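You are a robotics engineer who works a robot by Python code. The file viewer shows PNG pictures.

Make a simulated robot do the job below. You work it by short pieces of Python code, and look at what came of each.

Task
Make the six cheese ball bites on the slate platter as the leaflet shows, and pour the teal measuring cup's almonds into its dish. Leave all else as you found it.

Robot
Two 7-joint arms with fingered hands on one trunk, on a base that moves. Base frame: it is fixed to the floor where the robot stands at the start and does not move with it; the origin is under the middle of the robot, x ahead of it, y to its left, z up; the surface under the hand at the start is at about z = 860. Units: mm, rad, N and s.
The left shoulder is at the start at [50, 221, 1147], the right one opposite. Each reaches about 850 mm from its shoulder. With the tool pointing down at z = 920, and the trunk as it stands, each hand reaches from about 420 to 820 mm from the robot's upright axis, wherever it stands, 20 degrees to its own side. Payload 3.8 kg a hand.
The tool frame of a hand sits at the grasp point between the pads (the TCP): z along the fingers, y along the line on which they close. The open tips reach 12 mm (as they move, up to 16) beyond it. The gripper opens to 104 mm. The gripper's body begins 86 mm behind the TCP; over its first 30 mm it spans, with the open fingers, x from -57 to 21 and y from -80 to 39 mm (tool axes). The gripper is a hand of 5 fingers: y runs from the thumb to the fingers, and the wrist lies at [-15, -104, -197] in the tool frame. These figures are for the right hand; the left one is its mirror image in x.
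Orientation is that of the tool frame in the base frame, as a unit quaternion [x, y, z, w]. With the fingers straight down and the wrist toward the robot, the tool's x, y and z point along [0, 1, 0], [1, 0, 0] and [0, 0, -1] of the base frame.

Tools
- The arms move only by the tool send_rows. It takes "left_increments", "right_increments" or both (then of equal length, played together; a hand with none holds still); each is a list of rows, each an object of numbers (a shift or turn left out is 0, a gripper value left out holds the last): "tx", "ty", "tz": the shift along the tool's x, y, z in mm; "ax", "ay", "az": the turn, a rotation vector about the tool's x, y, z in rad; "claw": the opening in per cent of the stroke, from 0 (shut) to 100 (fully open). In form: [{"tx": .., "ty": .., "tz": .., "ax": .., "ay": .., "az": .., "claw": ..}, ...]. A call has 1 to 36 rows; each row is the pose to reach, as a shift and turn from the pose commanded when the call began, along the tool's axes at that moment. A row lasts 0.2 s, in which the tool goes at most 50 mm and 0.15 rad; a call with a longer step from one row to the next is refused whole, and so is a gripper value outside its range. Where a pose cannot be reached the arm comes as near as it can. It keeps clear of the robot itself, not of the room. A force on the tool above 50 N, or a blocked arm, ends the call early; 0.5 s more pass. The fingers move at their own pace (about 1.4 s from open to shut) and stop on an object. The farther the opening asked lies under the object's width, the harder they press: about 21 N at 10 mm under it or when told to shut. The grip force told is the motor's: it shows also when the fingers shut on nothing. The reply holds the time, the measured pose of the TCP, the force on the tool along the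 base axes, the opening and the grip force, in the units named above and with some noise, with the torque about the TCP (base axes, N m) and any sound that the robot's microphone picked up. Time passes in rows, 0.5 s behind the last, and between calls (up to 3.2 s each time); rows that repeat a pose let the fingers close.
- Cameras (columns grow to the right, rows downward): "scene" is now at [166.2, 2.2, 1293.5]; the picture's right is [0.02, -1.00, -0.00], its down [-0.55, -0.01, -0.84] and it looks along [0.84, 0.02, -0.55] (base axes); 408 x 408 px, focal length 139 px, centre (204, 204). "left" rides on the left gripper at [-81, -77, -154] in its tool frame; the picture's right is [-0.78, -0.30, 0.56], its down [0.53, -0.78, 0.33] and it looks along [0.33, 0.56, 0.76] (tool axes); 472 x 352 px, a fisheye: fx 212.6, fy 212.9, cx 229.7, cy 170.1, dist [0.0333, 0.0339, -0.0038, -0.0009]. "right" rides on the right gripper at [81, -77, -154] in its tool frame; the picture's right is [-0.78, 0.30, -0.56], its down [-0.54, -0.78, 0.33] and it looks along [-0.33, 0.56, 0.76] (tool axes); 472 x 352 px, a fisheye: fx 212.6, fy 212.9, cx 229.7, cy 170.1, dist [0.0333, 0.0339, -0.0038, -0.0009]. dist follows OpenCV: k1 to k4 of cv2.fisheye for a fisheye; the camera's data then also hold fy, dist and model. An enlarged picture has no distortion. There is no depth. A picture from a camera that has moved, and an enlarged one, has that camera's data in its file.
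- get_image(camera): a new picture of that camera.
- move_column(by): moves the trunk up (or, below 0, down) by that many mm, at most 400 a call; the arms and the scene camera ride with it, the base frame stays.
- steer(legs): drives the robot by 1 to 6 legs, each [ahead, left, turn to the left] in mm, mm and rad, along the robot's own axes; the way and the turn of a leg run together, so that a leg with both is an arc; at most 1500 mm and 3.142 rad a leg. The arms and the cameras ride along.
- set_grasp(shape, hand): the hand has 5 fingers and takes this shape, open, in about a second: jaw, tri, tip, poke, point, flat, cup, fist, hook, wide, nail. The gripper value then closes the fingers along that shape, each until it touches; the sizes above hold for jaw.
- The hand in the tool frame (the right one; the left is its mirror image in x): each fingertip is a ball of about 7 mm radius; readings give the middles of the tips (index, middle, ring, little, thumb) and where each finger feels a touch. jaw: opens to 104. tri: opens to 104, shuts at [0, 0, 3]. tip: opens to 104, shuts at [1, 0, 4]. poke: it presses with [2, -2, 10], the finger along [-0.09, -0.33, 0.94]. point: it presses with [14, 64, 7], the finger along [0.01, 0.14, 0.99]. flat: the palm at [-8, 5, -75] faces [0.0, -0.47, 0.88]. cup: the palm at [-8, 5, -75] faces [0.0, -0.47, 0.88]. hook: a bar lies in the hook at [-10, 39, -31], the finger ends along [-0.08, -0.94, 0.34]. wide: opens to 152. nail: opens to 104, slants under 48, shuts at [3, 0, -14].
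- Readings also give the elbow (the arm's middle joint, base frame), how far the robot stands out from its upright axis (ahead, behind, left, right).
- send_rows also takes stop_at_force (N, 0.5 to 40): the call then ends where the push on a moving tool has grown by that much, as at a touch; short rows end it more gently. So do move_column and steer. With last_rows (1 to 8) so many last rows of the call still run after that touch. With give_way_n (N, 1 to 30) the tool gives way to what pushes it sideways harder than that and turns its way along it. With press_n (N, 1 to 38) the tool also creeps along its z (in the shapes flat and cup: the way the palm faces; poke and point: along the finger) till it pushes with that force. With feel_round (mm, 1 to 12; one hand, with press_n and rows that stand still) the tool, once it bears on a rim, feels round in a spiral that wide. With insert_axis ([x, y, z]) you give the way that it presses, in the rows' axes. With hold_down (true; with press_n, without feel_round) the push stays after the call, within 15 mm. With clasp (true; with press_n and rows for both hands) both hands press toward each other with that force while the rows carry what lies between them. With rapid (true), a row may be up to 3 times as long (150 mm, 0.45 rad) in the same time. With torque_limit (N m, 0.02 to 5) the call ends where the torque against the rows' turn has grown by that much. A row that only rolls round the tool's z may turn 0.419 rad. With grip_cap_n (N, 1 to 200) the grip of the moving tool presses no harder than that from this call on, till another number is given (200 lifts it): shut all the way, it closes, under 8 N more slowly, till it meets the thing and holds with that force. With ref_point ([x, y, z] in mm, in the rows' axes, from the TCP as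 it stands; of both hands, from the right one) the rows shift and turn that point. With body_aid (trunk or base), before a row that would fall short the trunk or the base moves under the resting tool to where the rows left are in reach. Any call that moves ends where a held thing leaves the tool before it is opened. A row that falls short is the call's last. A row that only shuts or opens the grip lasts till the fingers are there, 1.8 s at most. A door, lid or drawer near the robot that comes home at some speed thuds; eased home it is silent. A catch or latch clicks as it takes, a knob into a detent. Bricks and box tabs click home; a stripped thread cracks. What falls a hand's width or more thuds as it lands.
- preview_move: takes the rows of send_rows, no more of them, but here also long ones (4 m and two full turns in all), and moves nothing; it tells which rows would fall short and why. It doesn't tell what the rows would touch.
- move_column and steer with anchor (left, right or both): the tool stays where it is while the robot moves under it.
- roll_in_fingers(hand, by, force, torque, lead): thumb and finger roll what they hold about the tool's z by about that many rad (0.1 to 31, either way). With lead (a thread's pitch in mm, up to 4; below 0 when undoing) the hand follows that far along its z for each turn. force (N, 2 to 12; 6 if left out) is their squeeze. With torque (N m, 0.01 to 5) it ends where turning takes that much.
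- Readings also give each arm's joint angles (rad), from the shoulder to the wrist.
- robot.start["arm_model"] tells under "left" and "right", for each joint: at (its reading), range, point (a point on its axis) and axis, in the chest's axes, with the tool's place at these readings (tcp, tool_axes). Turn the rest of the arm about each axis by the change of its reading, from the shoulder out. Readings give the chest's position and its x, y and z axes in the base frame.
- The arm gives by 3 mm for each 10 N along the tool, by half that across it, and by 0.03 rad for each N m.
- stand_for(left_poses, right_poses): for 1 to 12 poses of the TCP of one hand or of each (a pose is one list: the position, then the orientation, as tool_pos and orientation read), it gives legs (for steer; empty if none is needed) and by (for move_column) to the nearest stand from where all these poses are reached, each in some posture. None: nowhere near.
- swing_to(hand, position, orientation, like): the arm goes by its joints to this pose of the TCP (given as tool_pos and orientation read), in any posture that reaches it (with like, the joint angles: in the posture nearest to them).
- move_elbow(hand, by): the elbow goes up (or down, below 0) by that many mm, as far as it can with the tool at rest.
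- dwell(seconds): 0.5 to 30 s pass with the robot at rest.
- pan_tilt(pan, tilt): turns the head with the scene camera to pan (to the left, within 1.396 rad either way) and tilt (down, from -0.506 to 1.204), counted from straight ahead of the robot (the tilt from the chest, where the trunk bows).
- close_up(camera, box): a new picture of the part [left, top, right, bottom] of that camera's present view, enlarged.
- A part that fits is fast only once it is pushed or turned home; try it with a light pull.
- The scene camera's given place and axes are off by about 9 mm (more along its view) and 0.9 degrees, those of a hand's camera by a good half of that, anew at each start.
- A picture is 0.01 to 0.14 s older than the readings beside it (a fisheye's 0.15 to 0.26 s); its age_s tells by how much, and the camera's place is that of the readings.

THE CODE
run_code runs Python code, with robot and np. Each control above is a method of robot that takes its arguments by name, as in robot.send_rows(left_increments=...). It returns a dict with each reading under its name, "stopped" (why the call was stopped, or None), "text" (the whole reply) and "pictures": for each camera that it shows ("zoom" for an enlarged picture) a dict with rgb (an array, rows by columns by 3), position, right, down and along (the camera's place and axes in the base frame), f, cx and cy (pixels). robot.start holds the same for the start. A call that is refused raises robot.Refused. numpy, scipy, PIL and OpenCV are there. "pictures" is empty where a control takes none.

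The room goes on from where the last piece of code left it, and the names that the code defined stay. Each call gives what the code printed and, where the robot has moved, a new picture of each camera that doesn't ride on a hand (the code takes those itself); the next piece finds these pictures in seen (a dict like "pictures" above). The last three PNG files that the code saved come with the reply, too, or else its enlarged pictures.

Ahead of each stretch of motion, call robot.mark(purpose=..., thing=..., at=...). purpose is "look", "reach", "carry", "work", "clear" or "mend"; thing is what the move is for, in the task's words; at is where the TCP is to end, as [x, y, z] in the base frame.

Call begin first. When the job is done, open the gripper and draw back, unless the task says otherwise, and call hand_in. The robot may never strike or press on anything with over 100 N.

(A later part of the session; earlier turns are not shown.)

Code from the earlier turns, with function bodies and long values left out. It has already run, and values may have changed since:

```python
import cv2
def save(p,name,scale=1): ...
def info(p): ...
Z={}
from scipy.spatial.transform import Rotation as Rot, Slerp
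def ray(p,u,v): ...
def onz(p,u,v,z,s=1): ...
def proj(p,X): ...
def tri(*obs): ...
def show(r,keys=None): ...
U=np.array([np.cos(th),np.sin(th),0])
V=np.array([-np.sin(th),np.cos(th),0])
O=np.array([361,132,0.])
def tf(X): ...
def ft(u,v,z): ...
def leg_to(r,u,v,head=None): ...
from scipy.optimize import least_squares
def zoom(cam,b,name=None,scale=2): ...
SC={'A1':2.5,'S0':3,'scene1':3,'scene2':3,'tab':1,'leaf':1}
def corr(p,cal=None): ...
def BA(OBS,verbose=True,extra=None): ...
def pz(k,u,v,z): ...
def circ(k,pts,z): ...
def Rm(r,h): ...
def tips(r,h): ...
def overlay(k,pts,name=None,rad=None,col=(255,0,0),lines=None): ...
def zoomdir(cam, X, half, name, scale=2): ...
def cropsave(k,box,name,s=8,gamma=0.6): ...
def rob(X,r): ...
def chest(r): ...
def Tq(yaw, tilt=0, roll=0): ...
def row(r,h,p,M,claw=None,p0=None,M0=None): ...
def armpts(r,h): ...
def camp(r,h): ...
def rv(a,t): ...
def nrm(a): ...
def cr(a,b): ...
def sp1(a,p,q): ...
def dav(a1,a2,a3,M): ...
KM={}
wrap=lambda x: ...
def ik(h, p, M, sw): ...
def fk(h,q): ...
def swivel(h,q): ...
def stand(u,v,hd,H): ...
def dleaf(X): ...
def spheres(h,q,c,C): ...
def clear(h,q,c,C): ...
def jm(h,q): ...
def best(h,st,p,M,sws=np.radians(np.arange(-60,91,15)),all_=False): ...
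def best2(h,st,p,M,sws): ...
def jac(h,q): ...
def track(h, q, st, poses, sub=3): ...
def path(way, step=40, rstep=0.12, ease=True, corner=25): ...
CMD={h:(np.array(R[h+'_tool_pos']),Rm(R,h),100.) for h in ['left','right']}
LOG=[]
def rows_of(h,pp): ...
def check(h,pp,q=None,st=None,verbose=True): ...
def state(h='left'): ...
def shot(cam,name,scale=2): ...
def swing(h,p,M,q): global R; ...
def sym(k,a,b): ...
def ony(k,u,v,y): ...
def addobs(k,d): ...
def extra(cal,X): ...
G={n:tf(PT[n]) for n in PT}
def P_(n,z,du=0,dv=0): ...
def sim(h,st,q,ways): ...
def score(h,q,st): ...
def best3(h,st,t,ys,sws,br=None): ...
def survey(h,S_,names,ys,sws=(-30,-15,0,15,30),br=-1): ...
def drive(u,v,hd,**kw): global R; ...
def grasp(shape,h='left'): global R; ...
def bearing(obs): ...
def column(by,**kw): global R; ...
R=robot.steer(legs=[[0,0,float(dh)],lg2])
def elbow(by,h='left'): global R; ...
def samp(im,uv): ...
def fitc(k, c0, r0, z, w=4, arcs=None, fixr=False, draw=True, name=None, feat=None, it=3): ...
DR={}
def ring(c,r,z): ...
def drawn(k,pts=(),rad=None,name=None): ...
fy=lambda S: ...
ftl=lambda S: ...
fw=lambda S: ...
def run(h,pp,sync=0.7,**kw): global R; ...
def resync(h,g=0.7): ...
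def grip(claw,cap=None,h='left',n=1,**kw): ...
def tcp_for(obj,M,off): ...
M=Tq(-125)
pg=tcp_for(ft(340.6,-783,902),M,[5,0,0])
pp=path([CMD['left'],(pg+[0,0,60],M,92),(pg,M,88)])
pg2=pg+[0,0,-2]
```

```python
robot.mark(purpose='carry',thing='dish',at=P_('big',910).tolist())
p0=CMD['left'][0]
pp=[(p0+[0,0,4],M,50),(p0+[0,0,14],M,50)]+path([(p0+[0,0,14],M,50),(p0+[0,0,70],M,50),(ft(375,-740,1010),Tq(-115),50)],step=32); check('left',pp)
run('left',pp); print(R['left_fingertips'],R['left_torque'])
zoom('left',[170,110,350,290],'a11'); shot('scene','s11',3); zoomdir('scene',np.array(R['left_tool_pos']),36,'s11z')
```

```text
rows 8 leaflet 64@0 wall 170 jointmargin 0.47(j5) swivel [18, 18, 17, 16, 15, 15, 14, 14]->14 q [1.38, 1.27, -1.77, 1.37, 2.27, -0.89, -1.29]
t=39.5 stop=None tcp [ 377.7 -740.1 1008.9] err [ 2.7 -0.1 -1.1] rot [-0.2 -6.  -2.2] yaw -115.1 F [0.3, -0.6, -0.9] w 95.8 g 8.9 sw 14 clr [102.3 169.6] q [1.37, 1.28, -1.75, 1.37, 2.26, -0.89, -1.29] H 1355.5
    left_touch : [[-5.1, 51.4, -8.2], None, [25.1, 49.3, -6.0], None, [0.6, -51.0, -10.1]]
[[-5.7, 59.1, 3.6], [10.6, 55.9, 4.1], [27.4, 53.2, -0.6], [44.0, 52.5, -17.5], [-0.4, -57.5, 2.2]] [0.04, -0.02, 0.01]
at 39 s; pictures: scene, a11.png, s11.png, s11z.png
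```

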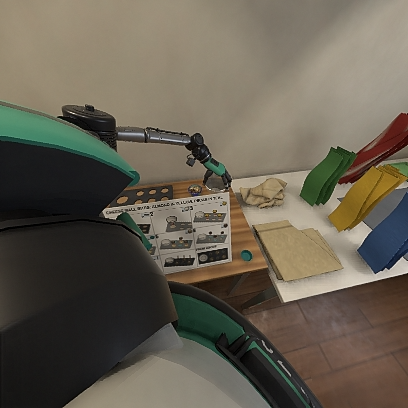

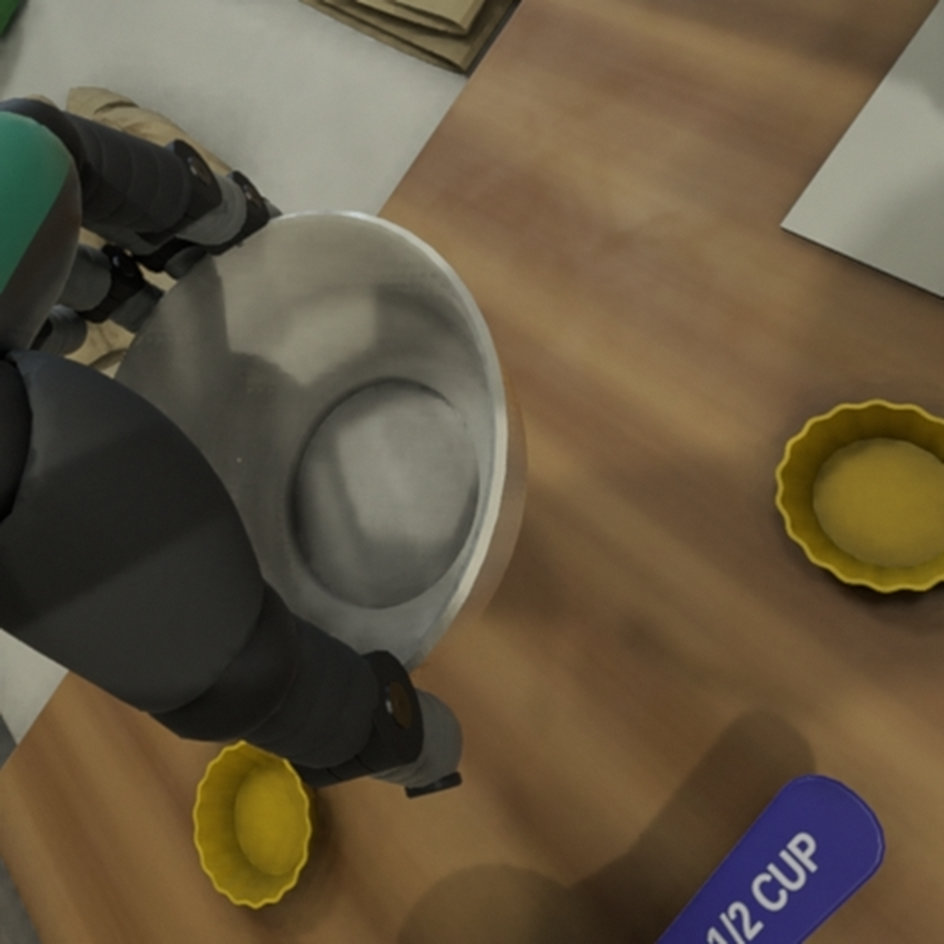

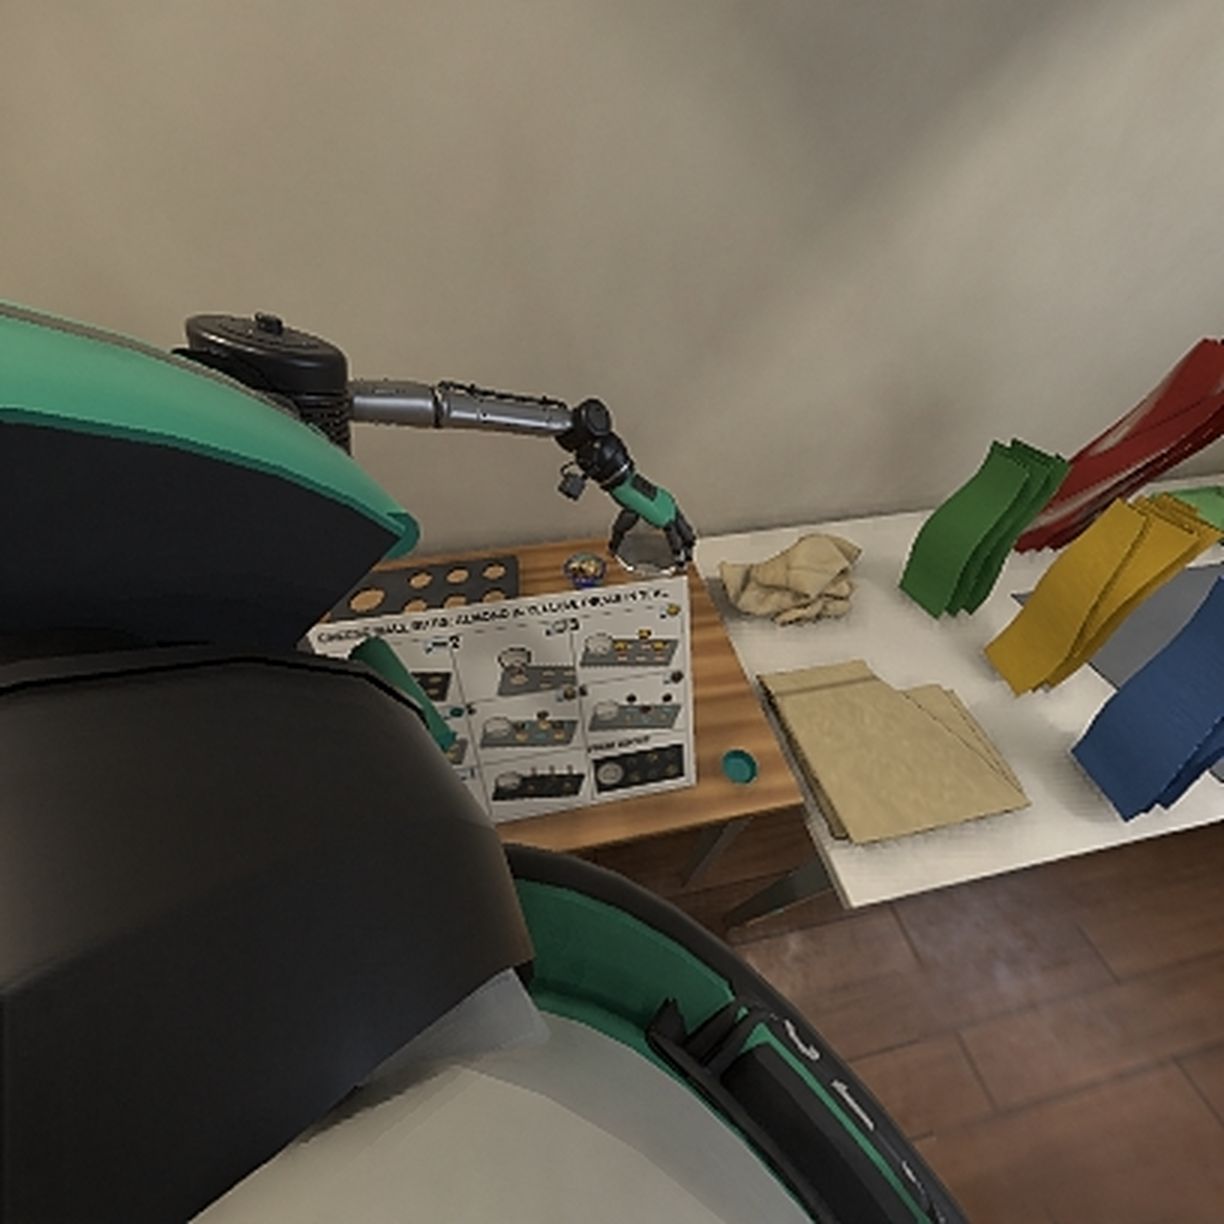

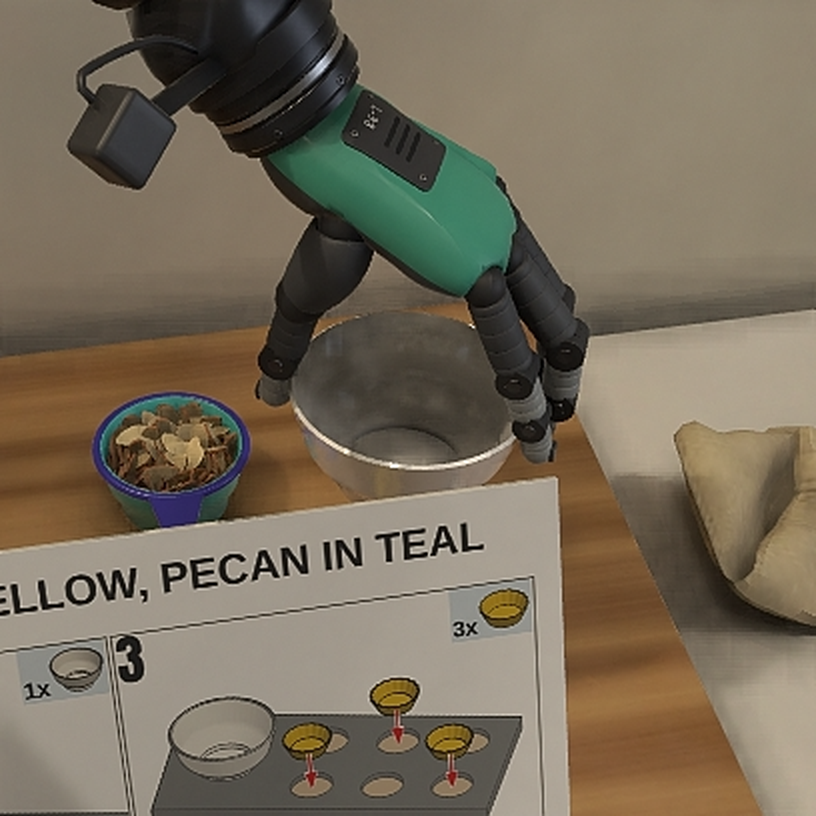

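```python
OFF=np.array([-4.5,2.3,0])
G0={n:G[n].copy() for n in G}
for n in G: G[n]=G0[n]+OFF
W=lambda n,z,y,c=50:(P_(n,z),Tq(y),c)
st=chest(R); q0=np.array(R['left_joint angles'])
def withsw(q,sw):
    p,M_,_,_=fk('left',q); o=ik('left',p,M_,np.radians(sw)); return min(o,key=lambda x:np.abs(x-q).sum())
for sw in (14,0,-15):
  for yb in (-30,-60):
    print('sw',sw,'yaw',yb,end=' ')
    sim('left',st,withsw(q0,sw),[('big',[CMD['left'],(ft(450,-560,1000),Tq(-90),50),W('big',975,yb),W('big',912,yb)])])
```

```text
sw 14 yaw -30 big: rows 17 leaflet 106@0 wall 86 jointmargin -0.13(j3) swivel [15, 18, 22, 26, 31, 35, 38, 42, 42]->42 q [1.89, 1.93, -2.7, 0.85, 2.98, -0.57, -1.42]
sw 14 yaw -60 big: rows 17 leaflet 72@16 wall 85 jointmargin -0.93(j3) swivel [15, 18, 22, 26, 31, 37, 46, 44, -148]->-148 q [2.9, 1.91, -3.49, 0.17, 2.81, -1.25, -1.83]
sw 0 yaw -30 big: rows 17 leaflet 106@0 wall 86 jointmargin -1.22(j5) swivel [3, 14, 26, 38, 47, 54, 61, 70, 87]->87 q [1.01, 1.61, -2.53, 0.85, 4.09, -0.68, -1.89]
sw 0 yaw -60 big: rows 17 leaflet 78@16 wall 84 jointmargin -1.53(j5) swivel [3, 14, 25, 37, 47, 56, 69, 139, 122]->122 q [0.17, 1.29, -2.27, 0.25, 4.39, -1.29, -2.0]
sw -15 yaw -30 big: rows 17 leaflet 84@0 wall 86 jointmargin -1.29(j5) swivel [-11, 7, 33, 49, 58, 66, 74, 83, 90]->90 q [0.39, 1.59, -1.96, 0.85, 4.15, -0.7, -1.91]
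sw -15 yaw -60 big: rows 17 leaflet 73@16 wall 84 jointmargin -1.13(j5) swivel [-11, 6, 32, 47, 57, 67, 78, -83, -82]->-82 q [0.01, 1.28, -1.74, 0.17, 3.99, -1.27, -1.93]
at 39 s; pictures: none, as the robot has not moved
```

```python
def qfor(p,M,sw,h='left',br=-1,st=None):
    c,C=st or chest(R); o=[q for q in ik(h,C.T@(np.array(p)-c),C.T@M,np.radians(sw)) if np.sign(q[5])==br]
    return min(o,key=lambda q:q[1]) if o else None
def simswing(q0,q1,h='left',st=None,verbose=True):
    c,C=st or chest(R); out=[]
    for t in np.linspace(0,1,13):
        q=q0+(q1-q0)*t; p,M_,_,_=fk(h,q); out.append([*tf(c+C@p),np.degrees(np.arccos(min(1,-(C@M_)[2,2]))),*clear(h,q,c,C)])
    out=np.array(out)
    if verbose: print(f' q1 {np.round(q1,2).tolist()} zmin {out[:,2].min():.0f} zmax {out[:,2].max():.0f} umax {out[:,0].max():.0f} tilt {out[:,3].max():.0f} leaflet {out[:,4].min():.0f} wall {out[:,5].min():.0f}')
    return out
for y in (-20,0,15):
    for sw in (-45,-30,-15,0):
        q1=qfor(P_('big',975),Tq(y),sw)
        if q1 is None: print(y,sw,'none'); continue
        print(y,sw,end=''); simswing(q0,q1); print('      ',end=''); check('left',path([W('big',975,y),W('big',910,y)]),q1)
```

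```text
-20 -45 q1 [-0.56, 0.68, 1.26, 1.17, 1.1, -1.09, -0.64] zmin 964 zmax 1049 umax 532 tilt 15 leaflet -22 wall 51
      rows 3 leaflet 46@2 wall 90 jointmargin 0.62(j1) swivel [-45, -46, -46]->-46 q [-0.46, 0.68, 1.17, 0.99, 1.12, -0.97, -0.78]
-20 -30 q1 [-0.74, 0.74, 1.17, 1.17, 1.3, -0.97, -0.58] zmin 940 zmax 1018 umax 512 tilt 15 leaflet -15 wall 72
      rows 3 leaflet 68@2 wall 90 jointmargin 0.45(j1) swivel [-30, -31, -31]->-31 q [-0.61, 0.74, 1.05, 0.99, 1.32, -0.86, -0.73]
-20 -15 q1 [-0.93, 0.8, 1.09, 1.17, 1.5, -0.83, -0.55] zmin 914 zmax 1010 umax 500 tilt 16 leaflet -4 wall 85
      rows 3 leaflet 88@2 wall 90 jointmargin 0.27(j1) swivel [-15, -16, -17]->-17 q [-0.76, 0.81, 0.93, 0.99, 1.54, -0.75, -0.71]
-20 0 q1 [-1.13, 0.88, 1.02, 1.17, 1.73, -0.7, -0.56] zmin 887 zmax 1010 umax 500 tilt 19 leaflet 2 wall 90
      rows 3 leaflet 106@2 wall 90 jointmargin 0.08(j1) swivel [0, -1, -2]->-2 q [-0.9, 0.89, 0.82, 0.99, 1.78, -0.64, -0.72]
0 -45 q1 [-0.56, 0.6, 1.22, 1.34, 0.81, -1.03, -0.13] zmin 960 zmax 1044 umax 527 tilt 14 leaflet -36 wall 57
      rows 3 leaflet 40@2 wall 99 jointmargin 0.62(j1) swivel [-45, -45, -45]->-45 q [-0.48, 0.59, 1.13, 1.18, 0.81, -0.88, -0.21]
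0 -30 q1 [-0.75, 0.67, 1.14, 1.34, 0.96, -0.92, -0.01] zmin 932 zmax 1012 umax 508 tilt 15 leaflet -28 wall 81
      rows 3 leaflet 66@2 wall 99 jointmargin 0.43(j1) swivel [-30, -30, -30]->-30 q [-0.65, 0.67, 1.01, 1.18, 0.96, -0.77, -0.09]
0 -15 q1 [-0.95, 0.75, 1.07, 1.34, 1.1, -0.78, 0.09] zmin 903 zmax 1010 umax 500 tilt 18 leaflet -16 wall 97
      rows 3 leaflet 88@2 wall 99 jointmargin 0.23(j1) swivel [-15, -14, -14]->-14 q [-0.82, 0.76, 0.9, 1.18, 1.11, -0.65, 0.02]
0 0 q1 [1.98, 2.31, -2.12, 1.34, 1.24, -0.64, 0.19] zmin 975 zmax 1049 umax 550 tilt 11 leaflet 102 wall 35
      rows 3 leaflet 104@2 wall 99 jointmargin 0.23(j3) swivel [1, 2, 2]->2 q [2.14, 2.27, -2.34, 1.18, 1.27, -0.51, 0.12]
15 -45 q1 [-0.54, 0.58, 1.17, 1.42, 0.58, -1.06, 0.25] zmin 957 zmax 1036 umax 524 tilt 12 leaflet -37 wall 64
      rows 3 leaflet 31@2 wall 99 jointmargin 0.63(j1) swivel [-45, -45, -45]->-45 q [-0.48, 0.56, 1.08, 1.26, 0.55, -0.9, 0.22]
15 -30 q1 [-0.74, 0.66, 1.1, 1.42, 0.7, -0.97, 0.4] zmin 928 zmax 1010 umax 506 tilt 15 leaflet -30 wall 89
      rows 3 leaflet 57@2 wall 99 jointmargin 0.43(j1) swivel [-30, -29, -29]->-29 q [-0.65, 0.65, 0.97, 1.26, 0.67, -0.81, 0.39]
15 -15 q1 [-0.95, 0.75, 1.04, 1.42, 0.82, -0.86, 0.55] zmin 897 zmax 1010 umax 500 tilt 19 leaflet -17 wall 99
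      rows 3 leaflet 76@2 wall 99 jointmargin 0.24(j1) swivel [-14, -14, -13]->-13 q [-0.83, 0.76, 0.87, 1.26, 0.78, -0.71, 0.55]
15 0 q1 [1.97, 2.3, -2.14, 1.42, 0.93, -0.73, 0.7] zmin 975 zmax 1040 umax 541 tilt 13 leaflet 102 wall 43
      rows 3 leaflet 94@2 wall 99 jointmargin 0.20(j3) swivel [1, 3, 3]->3 q [2.12, 2.26, -2.36, 1.26, 0.88, -0.59, 0.73]
at 39 s; pictures: none, as the robot has not moved
```

```python
def track(h,q,st,poses):
    c,C=st; q=np.array(q,float); out=[]; k=KM[h]; lo,hi=k['rg'][:,0]+.01,k['rg'][:,1]-.01
    for p1,M1 in poses:
        p1=C.T@(p1-c);M1=C.T@M1
        for it in range(25):
            J,p,M=jac(h,q); e=np.r_[(p1-p)/1000,Rot.from_matrix(M1@M.T).as_rotvec()]; J[:3]/=1000
            if np.linalg.norm(e)<2e-4: break
            for _ in range(3):
                dq=J.T@np.linalg.solve(J@J.T+1e-5*np.eye(6),e); bad=((q<=lo)&(dq<0))|((q>=hi)&(dq>0))
                if not bad.any(): break
                J[:,bad]=0
            dq*=min(1,.08/np.abs(dq).max()); q=np.clip(q+dq,lo,hi)
        out.append(q.copy())
    return np.array(out)
def prev(pp,h='left'):
    t=robot.preview_move(**{h+'_increments':rows_of(h,pp)})['text'].split('\n'); print('   preview:',[l for l in t if 'fingertips' not in l])
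for yb in (-15,0,15):
  for ym,vm in ((-80,-560),(-50,-560)):
    pp=path([CMD['left'],(ft(440,vm,1000),Tq(ym),50),W('big',975,yb),W('big',912,yb)]); print(yb,ym,end=' '); Q=check('left',pp); prev(pp)
print(np.round(Q,2))
```

```text
-15 -80 rows 18 leaflet 103@0 wall 93 jointmargin 0.04(j3) swivel [15, 19, 25, 31, 36, 41]->39 q [1.75, 1.99, -2.52, 1.05, 2.67, -0.31, -0.95]
   preview: ['every row is in reach']
-15 -50 rows 21 leaflet 83@5 wall 93 jointmargin 0.11(j3) swivel [14, 17, 19, 22, 28, 28, 24]->22 q [1.95, 2.11, -2.46, 1.05, 2.14, -0.41, -0.66]
   preview: ['every row is in reach']
0 -80 rows 20 leaflet 103@0 wall 99 jointmargin 0.16(j3) swivel [15, 19, 25, 31, 39, 50, 54]->53 q [1.39, 1.89, -2.4, 1.18, 2.54, -0.07, -0.39]
   preview: ['every row is in reach']
0 -50 rows 21 leaflet 83@5 wall 99 jointmargin 0.12(j3) swivel [14, 17, 19, 22, 29, 35, 40]->43 q [1.59, 1.97, -2.44, 1.18, 1.85, -0.15, 0.14]
   preview: ['every row is in reach']
15 -80 rows 22 leaflet 103@0 wall 99 jointmargin 0.19(j5) swivel [15, 19, 24, 31, 43, 62, 77, 80]->80 q [0.07, 1.76, -1.48, 1.26, 2.66, 0.13, 0.13]
   preview: ['every row is in reach']
15 -50 rows 22 leaflet 83@6 wall 99 jointmargin 0.16(j3) swivel [14, 17, 19, 22, 27, 29, 32, 41]->41 q [1.57, 1.96, -2.4, 1.26, 0.96, -0.3, 1.24]
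   preview: ['every row is in reach']
[[ 1.4  1.3 -1.8  1.4  2.2 -0.8 -1.2]
 [ 1.4  1.4 -1.8  1.5  2.2 -0.8 -1.1]
 [ 1.4  1.5 -1.8  1.5  2.2 -0.7 -1. ]
 [ 1.4  1.5 -1.8  1.6  2.1 -0.6 -0.9]
 [ 1.4  1.6 -1.8  1.6  2.  -0.6 -0.8]
 [ 1.4  1.6 -1.8  1.7  1.9 -0.5 -0.6]
 [ 1.3  1.7 -1.8  1.7  1.9 -0.5 -0.5]
 [ 1.3  1.7 -1.8  1.7  1.7 -0.5 -0.3]
 [ 1.3  1.8 -1.8  1.8  1.6 -0.4 -0.1]
 [ 1.3  1.8 -1.8  1.8  1.4 -0.4  0.1]
 [ 1.2  1.9 -1.8  1.8  1.4 -0.4  0.3]
 [ 1.2  1.9 -1.8  1.8  1.3 -0.4  0.4]
 [ 1.3  2.  -1.9  1.8  1.2 -0.4  0.6]
 [ 1.3  2.  -1.9  1.8  1.1 -0.4  0.7]
 [ 1.3  2.1 -1.9  1.7  1.1 -0.4  0.8]
 [ 1.3  2.1 -2.   1.7  1.1 -0.4  0.8]
 [ 1.4  2.1 -2.   1.6  1.  -0.4  0.9]
 [ 1.4  2.1 -2.   1.6  1.1 -0.4  1. ]
 [ 1.4  2.1 -2.1  1.5  1.1 -0.4  1. ]
 [ 1.4  2.1 -2.2  1.4  1.1 -0.4  1.1]
 [ 1.5  2.  -2.3  1.3  1.  -0.3  1.2]
 [ 1.6  2.  -2.4  1.3  1.  -0.3  1.2]]
at 39 s; pictures: scene
```

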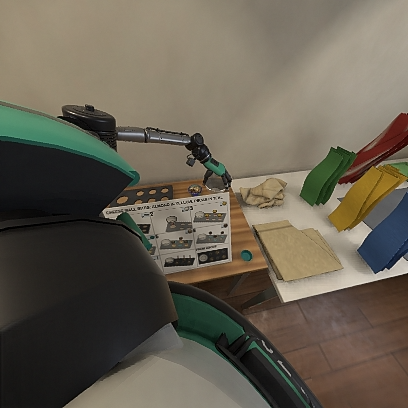

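```python
M=Tq(-18); ph=tcp_for(P_('big',955),M,[6,.5,0])
pp=path([CMD['left'],(ft(440,-560,1002),Tq(-52),50),(ph+[0,0,25],M,50),(ph,M,50)],step=36); check('left',pp); prev(pp)
run('left',pp)
shot('left','a12f'); zoom('left',[170,60,420,310],'a12')
DR['a12']=[ring(G[n],22,872.4) for n in ['f1','f2','b1','b2']]+[ring(G['big'],31,872.4),[P_(n,872.4) for n in ['pFL','pBL','pBR','pFR','pFL']]]; drawn('a12')
```

```text
rows 21 leaflet 85@5 wall 94 jointmargin 0.31(j3) swivel [14, 17, 19, 22, 27, 28, 24]->23 q [1.73, 2.13, -2.25, 1.18, 2.14, -0.45, -0.63]
   preview: ['every row is in reach']
t=44.2 stop=None tcp [ 496.2 -226.9  953.7] err [-1.3 -1.1 -1.3] rot [ 0.1 -2.8 -0. ] yaw -18.0 F [0.7, -0.1, 0.1] w 93.3 g 8.9 sw 22 clr [150.6  96.5] q [1.75, 2.15, -2.24, 1.19, 2.09, -0.45, -0.61] H 1353.7
at 45 s; pictures: scene, a12f.png, a12.png
```

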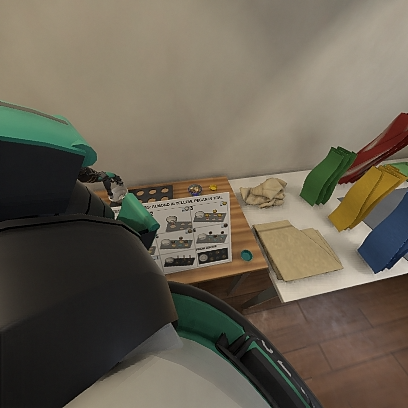

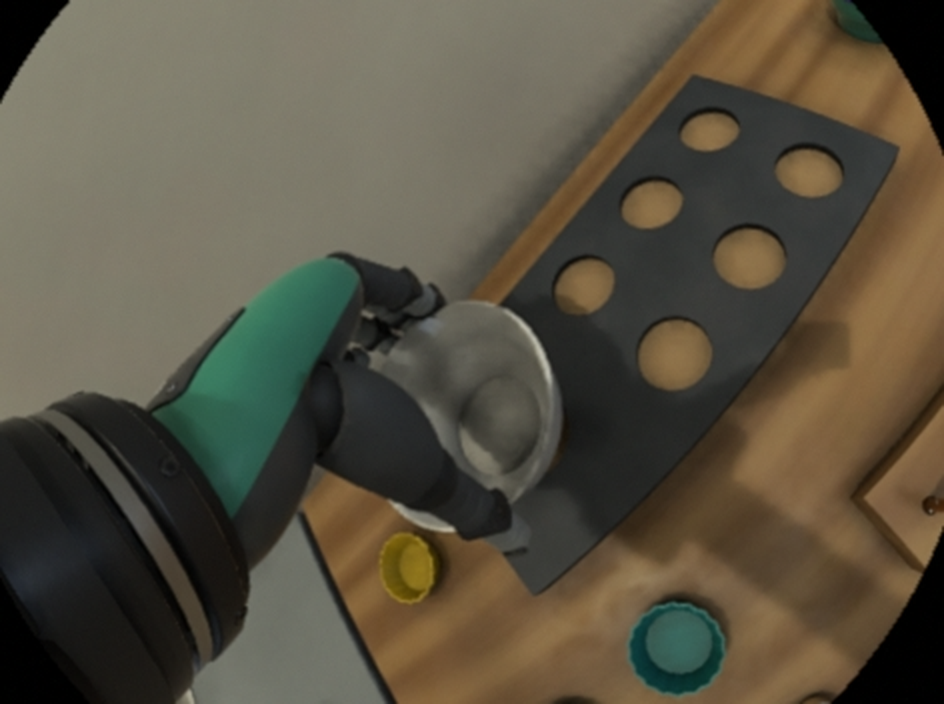

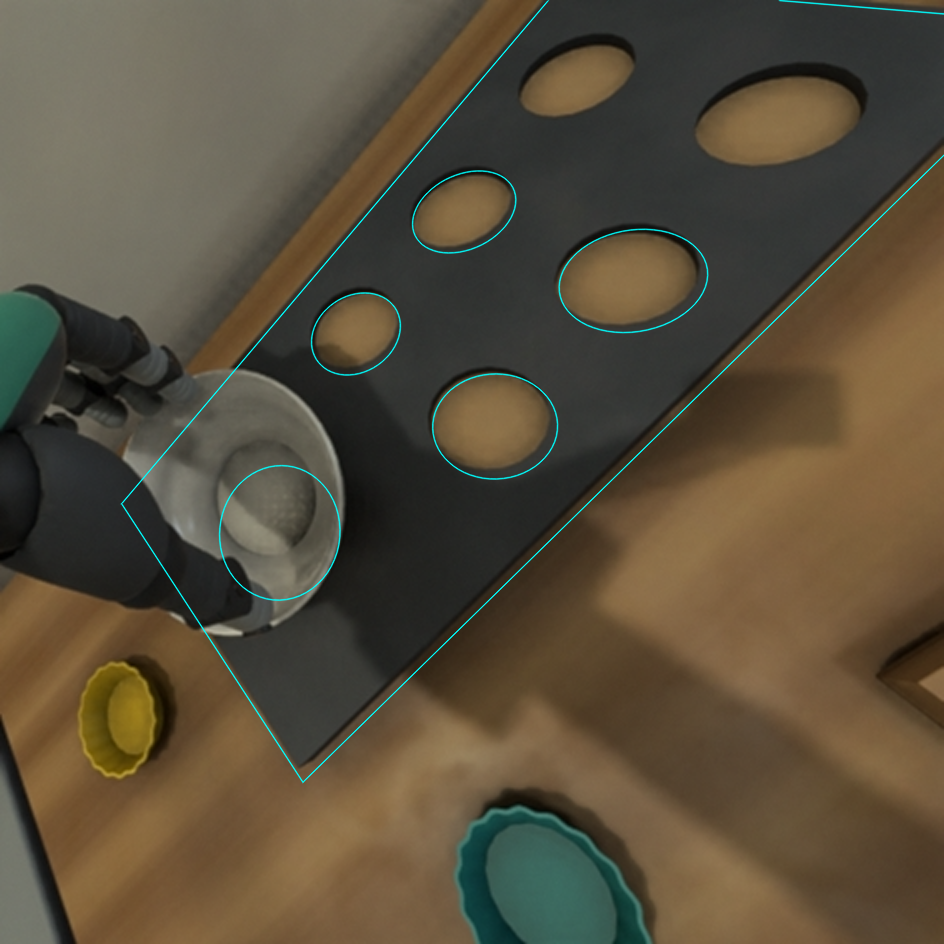

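```python
print(R['text'])
zoom('left',[170,130,310,280],'a13'); zoom('left',[260,40,440,210],'a14')
fo=lambda S:S[...,0]
res={}
for n in ['f1','f2','f3','b1','b2','b3']:
    q=corr(Z['a14']); d=tf(q['position'])[:2]-G[n][:2]; a0=np.degrees(np.arctan2(d[1],d[0]))
    res[n]=fitc('a14',G[n],22,872.4,w=6,feat=fo,arcs=[(a0-75,a0+75)],fixr=True); print(n,res[n]-G0[n][:2])
drawn('a14')
overlay('a13',tips(R,'left'),rad=7,lines=[[np.array(R['left_tool_pos'])+Rm(R,'left')@[6+r*np.cos(a),.5+r*np.sin(a),z] for a in np.linspace(0,6.3,60)] for r,z in ((52.5,-9),(26.5,33))])
```

```text
time_s: 44.2
left_tool_pos: [905.5, 98.0, 953.7]
left_orientation: [0.688, 0.725, 0.001, 0.001]
left_wrist_force: [0.7, -0.1, 0.1]
left_torque: [0.02, 0.03, 0.0]
left_width: 93.3
left_grip_force: 8.9
left_shape: wide
left_fingertips: [[-3.6, 47.6, 4.8], [10.5, 51.3, 4.4], [27.7, 52.1, 0.5], [41.4, 48.8, -15.0], [0.8, -48.4, 5.0]]
left_joint angles: [1.747, 2.15, -2.244, 1.194, 2.093, -0.452, -0.607]
left_elbow: [537.5, -16.7, 1312.2]
right_tool_pos: [650.8, -1002.0, 1246.0]
right_orientation: [0.887, 0.462, -0.001, -0.001]
right_wrist_force: [1.2, 0.5, -0.1]
right_torque: [-0.03, 0.0, -0.01]
right_width: 103.9
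right_grip_force: 0.1
right_shape: jaw
right_fingertips: [[5.7, 57.7, 2.7], [-10.1, 59.9, 4.5], [-28.3, 58.9, -0.3], [-42.8, 56.8, -19.3], [0.5, -59.0, 2.1]]
right_joint angles: [1.279, 1.031, -0.951, 1.812, -2.046, 1.456, -2.48]
right_elbow: [253.8, -958.8, 1323.5]
left joints allow a turn about the tool's z of: [0.698, -0.175]
trunk travel left (down, up): [-425.0, 31.0]
robot x, y, heading: [366.0, -483.6, -0.609]
stands out: [608.0, 375.0, 854.0, 536.0]
chest position: [344.1, -462.8, 1353.7]
chest axes: [[0.8194, -0.5732, -0.0037], [0.5732, 0.8194, 0.0], [0.003, -0.0021, 1.0]]
head pan, tilt: [0.799, 0.848]
stops so far: 4
a14: centre [ 467.7 -318.2] dia 44.0 z 872.4 inliers 43/50
f1 [0.1 0.2]
a14: centre [ 467.7 -392.3] dia 44.0 z 872.4 inliers 50/50
f2 [-0.7 -0.2]
a14: centre [ 468.  -466.5] dia 44.0 z 872.4 inliers 49/50
f3 [-1.1 -0.4]
a14: centre [ 543.7 -317.8] dia 44.0 z 872.4 inliers 49/50
b1 [-0.2 -0.4]
a14: centre [ 543.9 -392. ] dia 44.0 z 872.4 inliers 48/50
b2 [-0.3 -0.3]
a14: centre [ 544.1 -466.4] dia 44.0 z 872.4 inliers 48/50
b3 [-0.5 -0.8]
at 45 s; pictures: a14.png, a13.png
```

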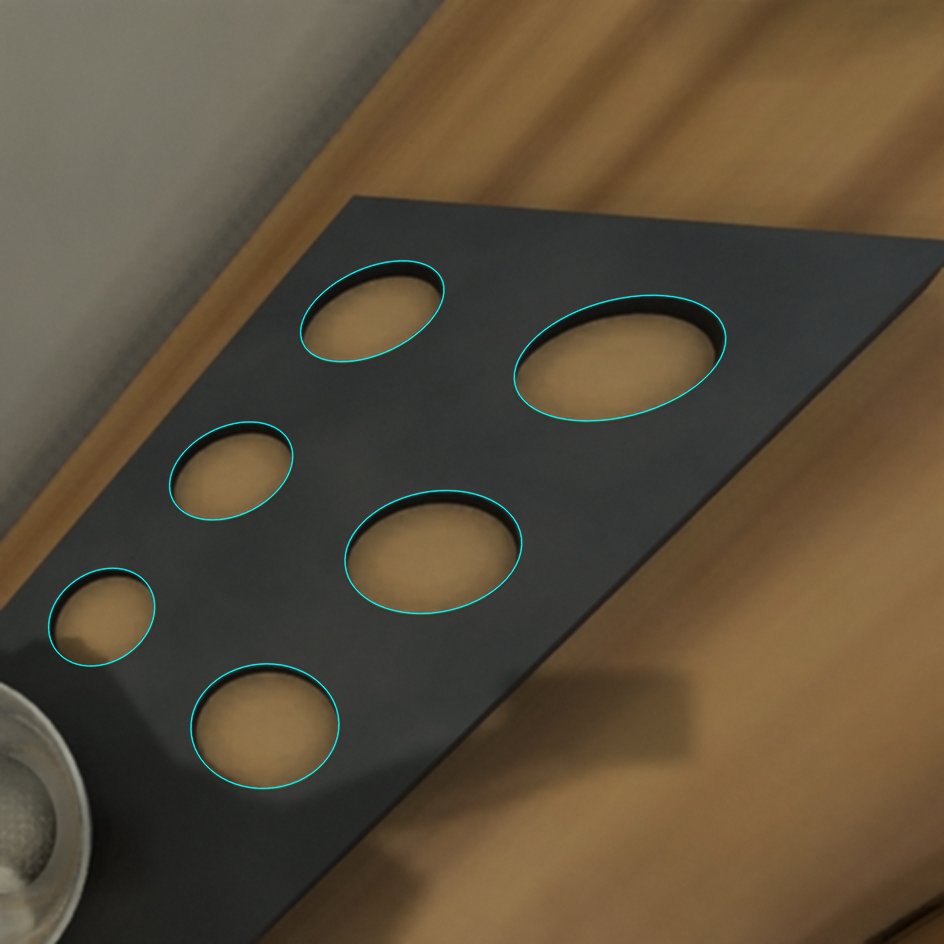

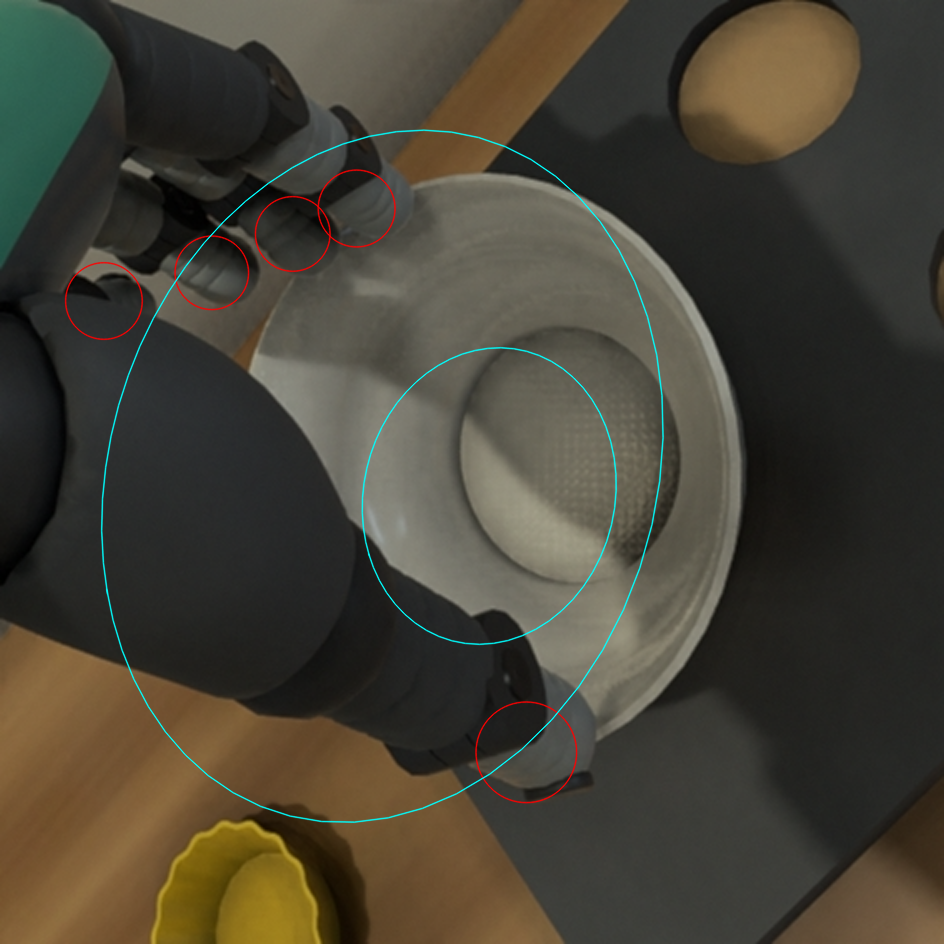

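```python
zoom('left',[180,135,310,275],'a15'); zoomdir('scene',P_('big',900),25,'s15')
def edgepts(k,pts,w=6):
    return np.array(pts,float)
def fit3(obs,r,x0,level=False):
    def f(x):
        n=nrm(np.array([0,0,1.]) if level else x[3]*U+x[4]*V+[0,0,1]); c=ft(*x[:3]); out=[]
        for k,pts in obs:
            for u,v in pts:
                o,d=ray(corr(Z[k]),u/SC.get(k,2),v/SC.get(k,2)); X=o+d*((c-o)@n)/(d@n); out.append(np.linalg.norm(X-c)-r)
        return np.array(out)
    s=least_squares(f,[*x0,0,0]); return s.x,np.round(s.fun,1)
rim=[(420,181),(490,174),(580,196),(660,255),(720,345),(746,470),(732,570),(690,660),(620,728),(290,283),(253,360)]
print(fit3([('a13',rim)],52.7,[504,-222,920]),fit3([('a13',rim)],52.7,[504,-222,920],True))
fl_=[(460,450),(490,360),(565,326),(645,360),(681,455),(650,550),(575,583),(495,545)]
print(fit3([('a13',fl_)],26.5,[504,-222,875]),fit3([('a13',fl_)],26.5,[504,-222,875],True))
print(G0['big'], Z['a13']['age_s'],Z['a15']['age_s'])
DR['a15']=[ring(G0['big'],52.7,920),ring(G0['big'],26.5,877)]; drawn('a15')
```

```text
(array([ 505.5, -222.5,  922.2,   -0.2,    0.1]), array([ 0.3, -0.1, -0.1, -0.1,  0.2,  0.1, -0.2, -0. ,  0.1, -0.2,  0.1])) (array([ 499.2, -223.6,  936.4,    0. ,    0. ]), array([ 2. ,  0.4, -1.1, -1.5, -0.6,  0.5,  0.9,  0.7, -0.7,  0.9, -1.8]))
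(array([ 510.1, -229.6,  884.8,   -0.1,    0.2]), array([-0.1,  0.2, -0.2,  0.3, -0.2,  0.1, -0.1,  0.1])) (array([ 510.3, -230.2,  885.1,    0. ,    0. ]), array([-0.9,  1.7,  0.3, -1.4, -0.8,  1.5,  0.6, -1.5]))
[ 504.3 -222.6  872.4] 0.224 0.224
at 45 s; pictures: s15.png, a15.png
```

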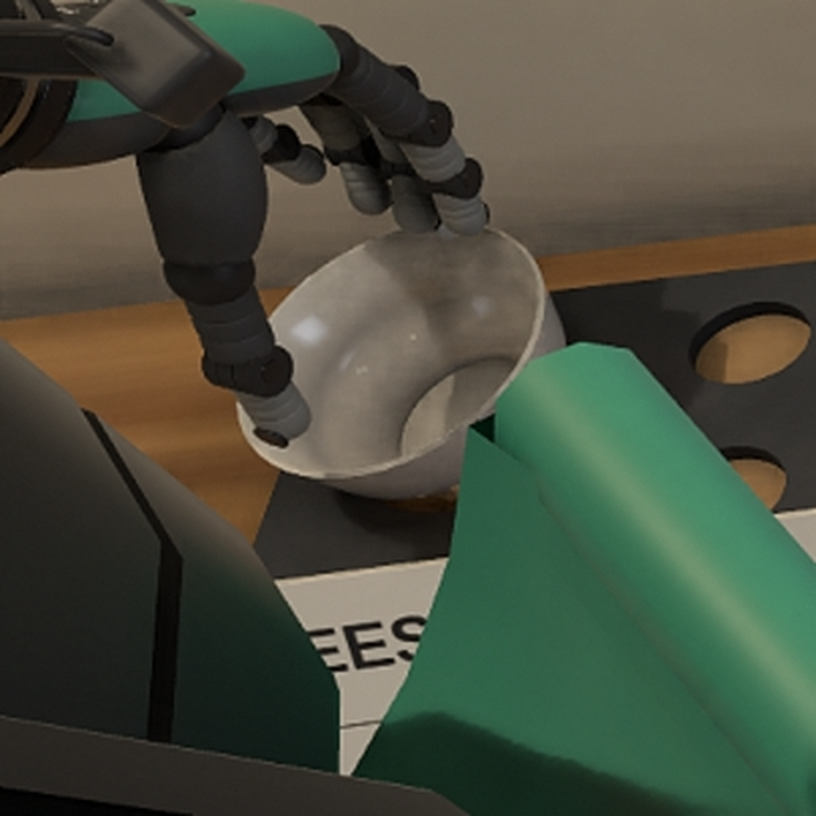

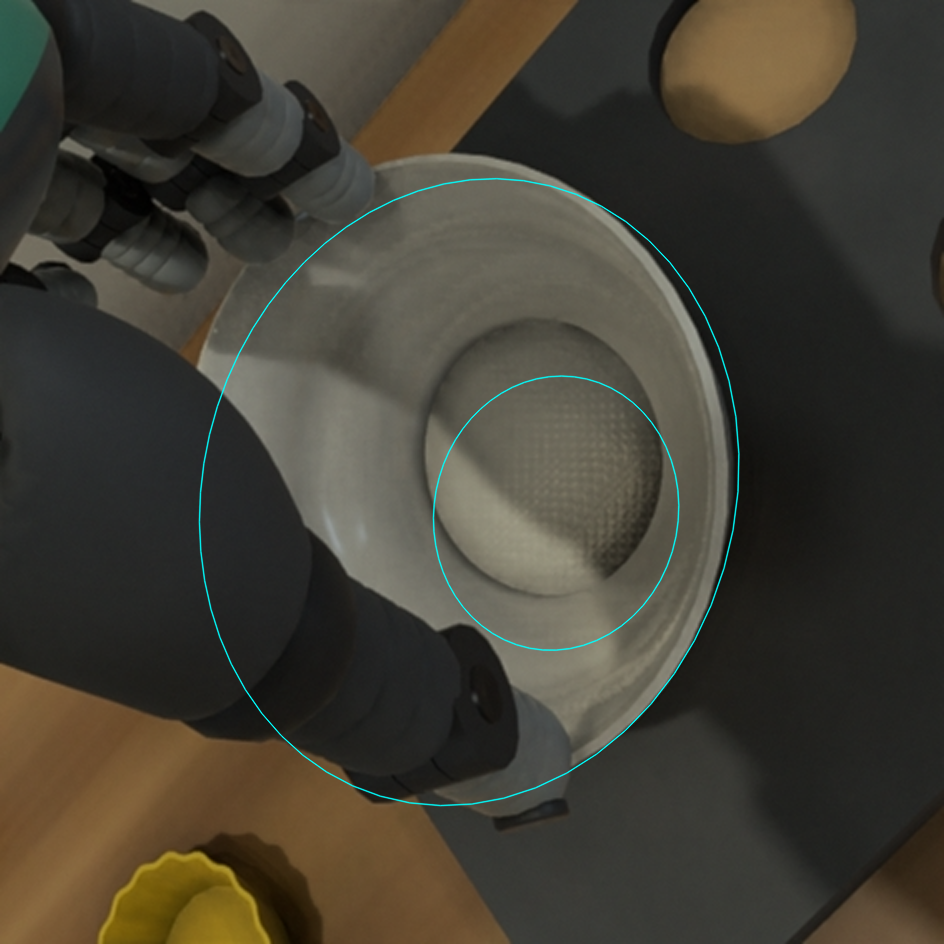

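```python
robot.mark(purpose='mend',thing='dish',at=list(R['left_tool_pos']))
R=robot.dwell(seconds=1.0); state(); print(R['left_fingertips'],[l for l in R['text'].split('\n') if not l.startswith(('left_','right_'))])
zoom('left',[180,135,310,275],'a16'); zoomdir('scene',P_('big',900),25,'s16')
DR['a16']=[ring(G0['big'],52.7,920),ring(G0['big'],26.5,877)]; drawn('a16')
```

```text
t=45.8 stop=None tcp [ 496.2 -226.9  953.5] err [-0.4 -0.3 -0.6] rot [ 0.  -1.4 -0. ] yaw -18.0 F [0.2, -0.3, 0.0] w 74.6 g 0.1 sw 22 clr [150.5  96.8] q [1.75, 2.15, -2.25, 1.19, 2.09, -0.45, -0.61] H 1353.7
[[-5.6, 46.1, 3.9], [10.8, 45.4, 3.7], [28.2, 45.7, 0.5], [42.6, 44.8, -13.2], [0.2, -46.5, 3.2]] ['time_s: 45.8', 'trunk travel left (down, up): [-425.0, 31.0]', 'robot x, y, heading: [366.0, -483.6, -0.609]', 'stands out: [607.0, 375.0, 852.0, 536.0]', 'chest position: [344.0, -462.6, 1353.7]', 'chest axes: [[0.8194, -0.5732, -0.0035], [0.5732, 0.8194, -0.0001], [0.003, -0.002, 1.0]]', 'head pan, tilt: [0.799, 0.848]', 'stops so far: 4']
at 46 s; pictures: scene, s16.png, a16.png
```

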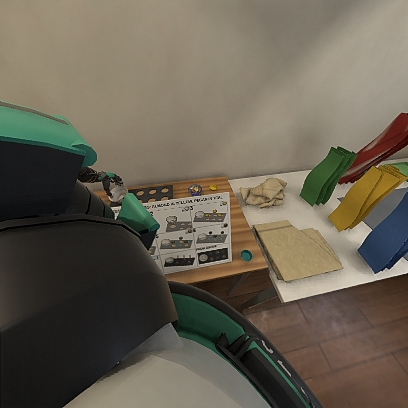

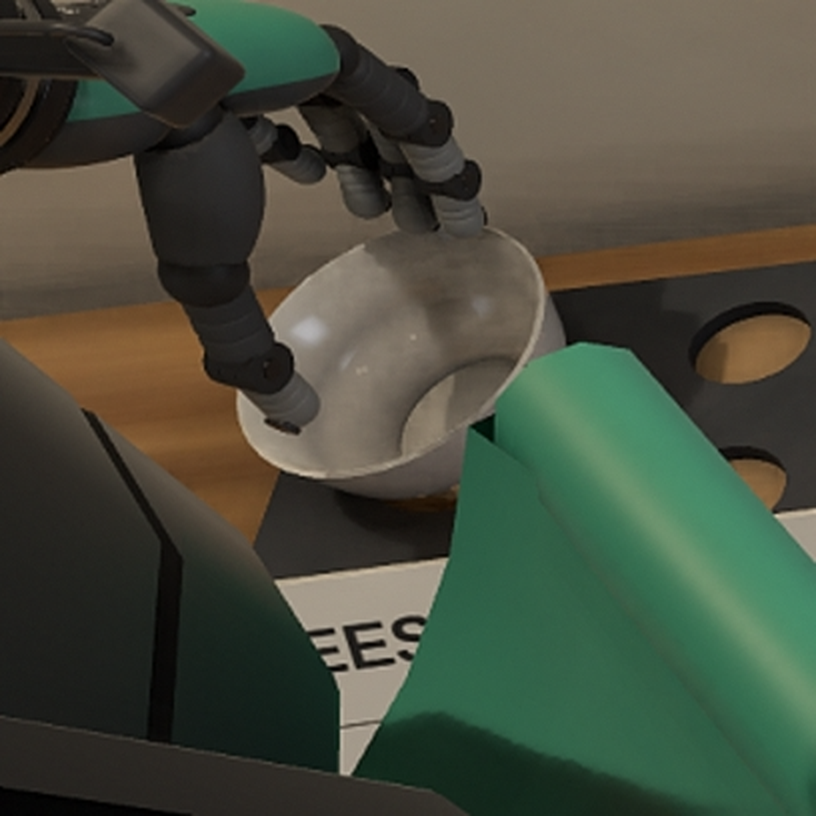

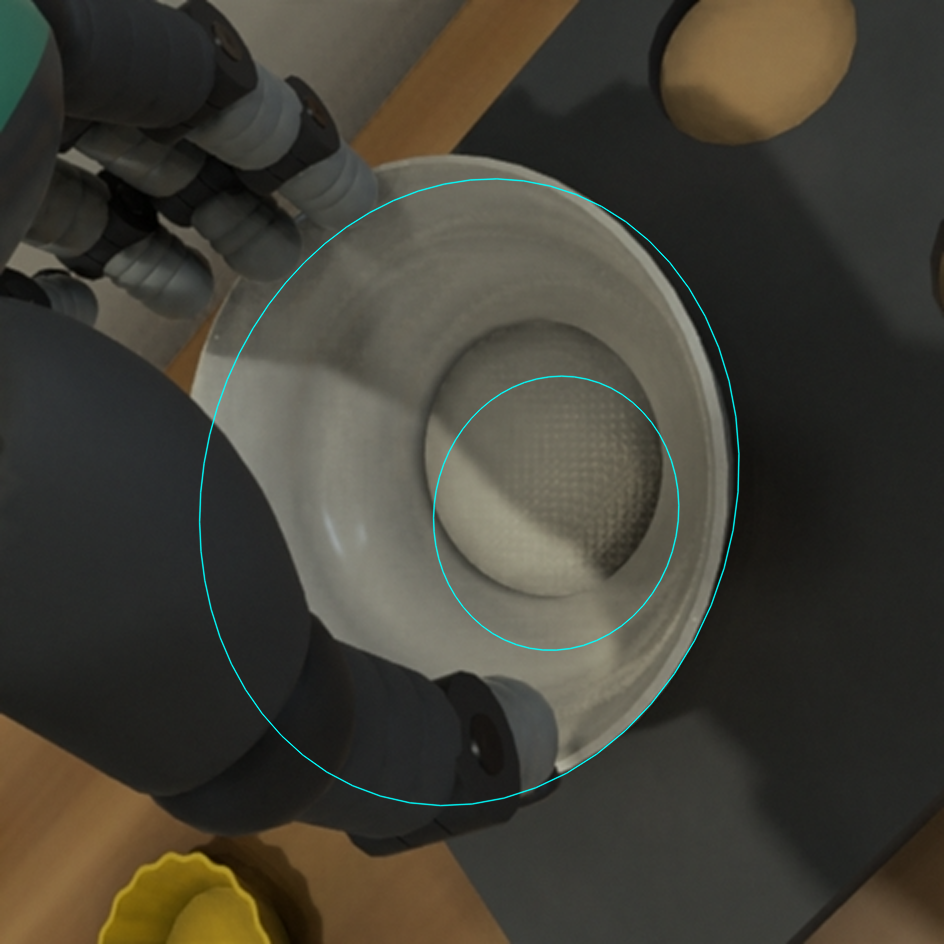

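```python
np.set_printoptions(precision=2)
rim=[(380,164),(450,154),(530,171),(620,228),(690,320),(728,450),(722,560),(680,670),(610,745),(565,770),(235,290),(200,355),(192,392)]
rs=[(237,412),(270,311),(330,262),(395,234),(495,228),(535,265),(549,320),(528,376),(440,453),(380,471),(310,478),(262,459)]
print(fit3([('a16',rim)],52.7,[504,-222,920])); print(fit3([('s16',rs)],52.7,[504,-222,920])); xd,e=fit3([('a16',rim),('s16',rs)],52.7,[504,-222,920]); print(xd,e)
np.set_printoptions(precision=1)
```

```text
(array([ 505.14, -222.07,  922.92,   -0.17,    0.15]), array([ 0.3,  0.3, -0.1, -0.3, -0.1,  0.1,  0. ,  0.2,  0. , -0.2, -0.9,  0.5,  0.2]))
(array([ 502.52, -223.12,  922.83,   -0.16,    0.09]), array([-0.5,  0.5, -0.3, -0.6,  1.4, -1.1, -0.2,  0.5,  0.7, -1.2,  0.3,  0.5]))
[ 506.13 -221.52  920.29   -0.18    0.1 ] [ 1.8  1.5  0.6 -0.2 -0.4 -0.4 -0.2  0.3  0.3  0.   0.   0.9  0.3  0.5  0.6 -0.9 -1.6  0.7 -1.3 -0.   0.7  0.7 -1.1  0.7  1.3]
at 46 s; pictures: none, as the robot has not moved
```

```python
def aligned(n,M0):
    z=-nrm(n); y=nrm(M0[:,1]-z*(M0[:,1]@z)); return np.array([np.cross(y,z),y,z]).T
nd=nrm(-0.17*U+0.135*V+[0,0,1]); Md=aligned(nd,Tq(-18)); cdish=ft(505,-222,922.5)
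pg=tcp_for(cdish,Md,[3,0,-15])
robot.mark(purpose='mend',thing='dish',at=pg.tolist())
p0,M0,_=CMD['left']; pa=pg+nd*42
pp=[(p0+[0,0,3],M0,88),(p0*.6+pa*.4+[0,0,3],Slerp([0,1],Rot.from_matrix([M0,Md]))(.4).as_matrix(),88),(p0*.2+pa*.8+[0,0,2],Slerp([0,1],Rot.from_matrix([M0,Md]))(.8).as_matrix(),88),(pa,Md,88),(pg+nd*28,Md,88),(pg+nd*12,Md,88),(pg+nd*3,Md,88),(pg,Md,88)]
check('left',pp); run('left',pp); print(R['left_fingertips'])
zoom('left',[170,110,330,300],'a17')
overlay('a17',tips(R,'left'),rad=7,lines=[[cdish+Md@[52.7*np.cos(a),52.7*np.sin(a),0] for a in np.linspace(0,6.3,60)]])
```

```text
rows 8 leaflet 108@7 wall 93 jointmargin 0.21(j3) swivel [22, 16, 8, 4, 3, 1, 0, -1]->-1 q [2.24, 2.32, -2.35, 0.99, 2.18, -0.51, -1.03]
t=47.6 stop=None tcp [ 504.  -226.2  908.2] err [-2.6  0.6  0.1] rot [-3.6  0.6  0.8] yaw -17.0 F [1.2, -0.2, 0.0] w 132.6 g 0.0 sw -2 clr [108.5  95.3] q [2.24, 2.33, -2.34, 0.99, 2.15, -0.52, -1.03] H 1353.7
[[-6.5, 74.1, -5.6], [10.9, 73.7, -5.1], [27.7, 74.8, -9.6], [43.7, 70.8, -30.0], [0.9, -74.4, -6.7]]
at 48 s; pictures: scene, a17.png
```

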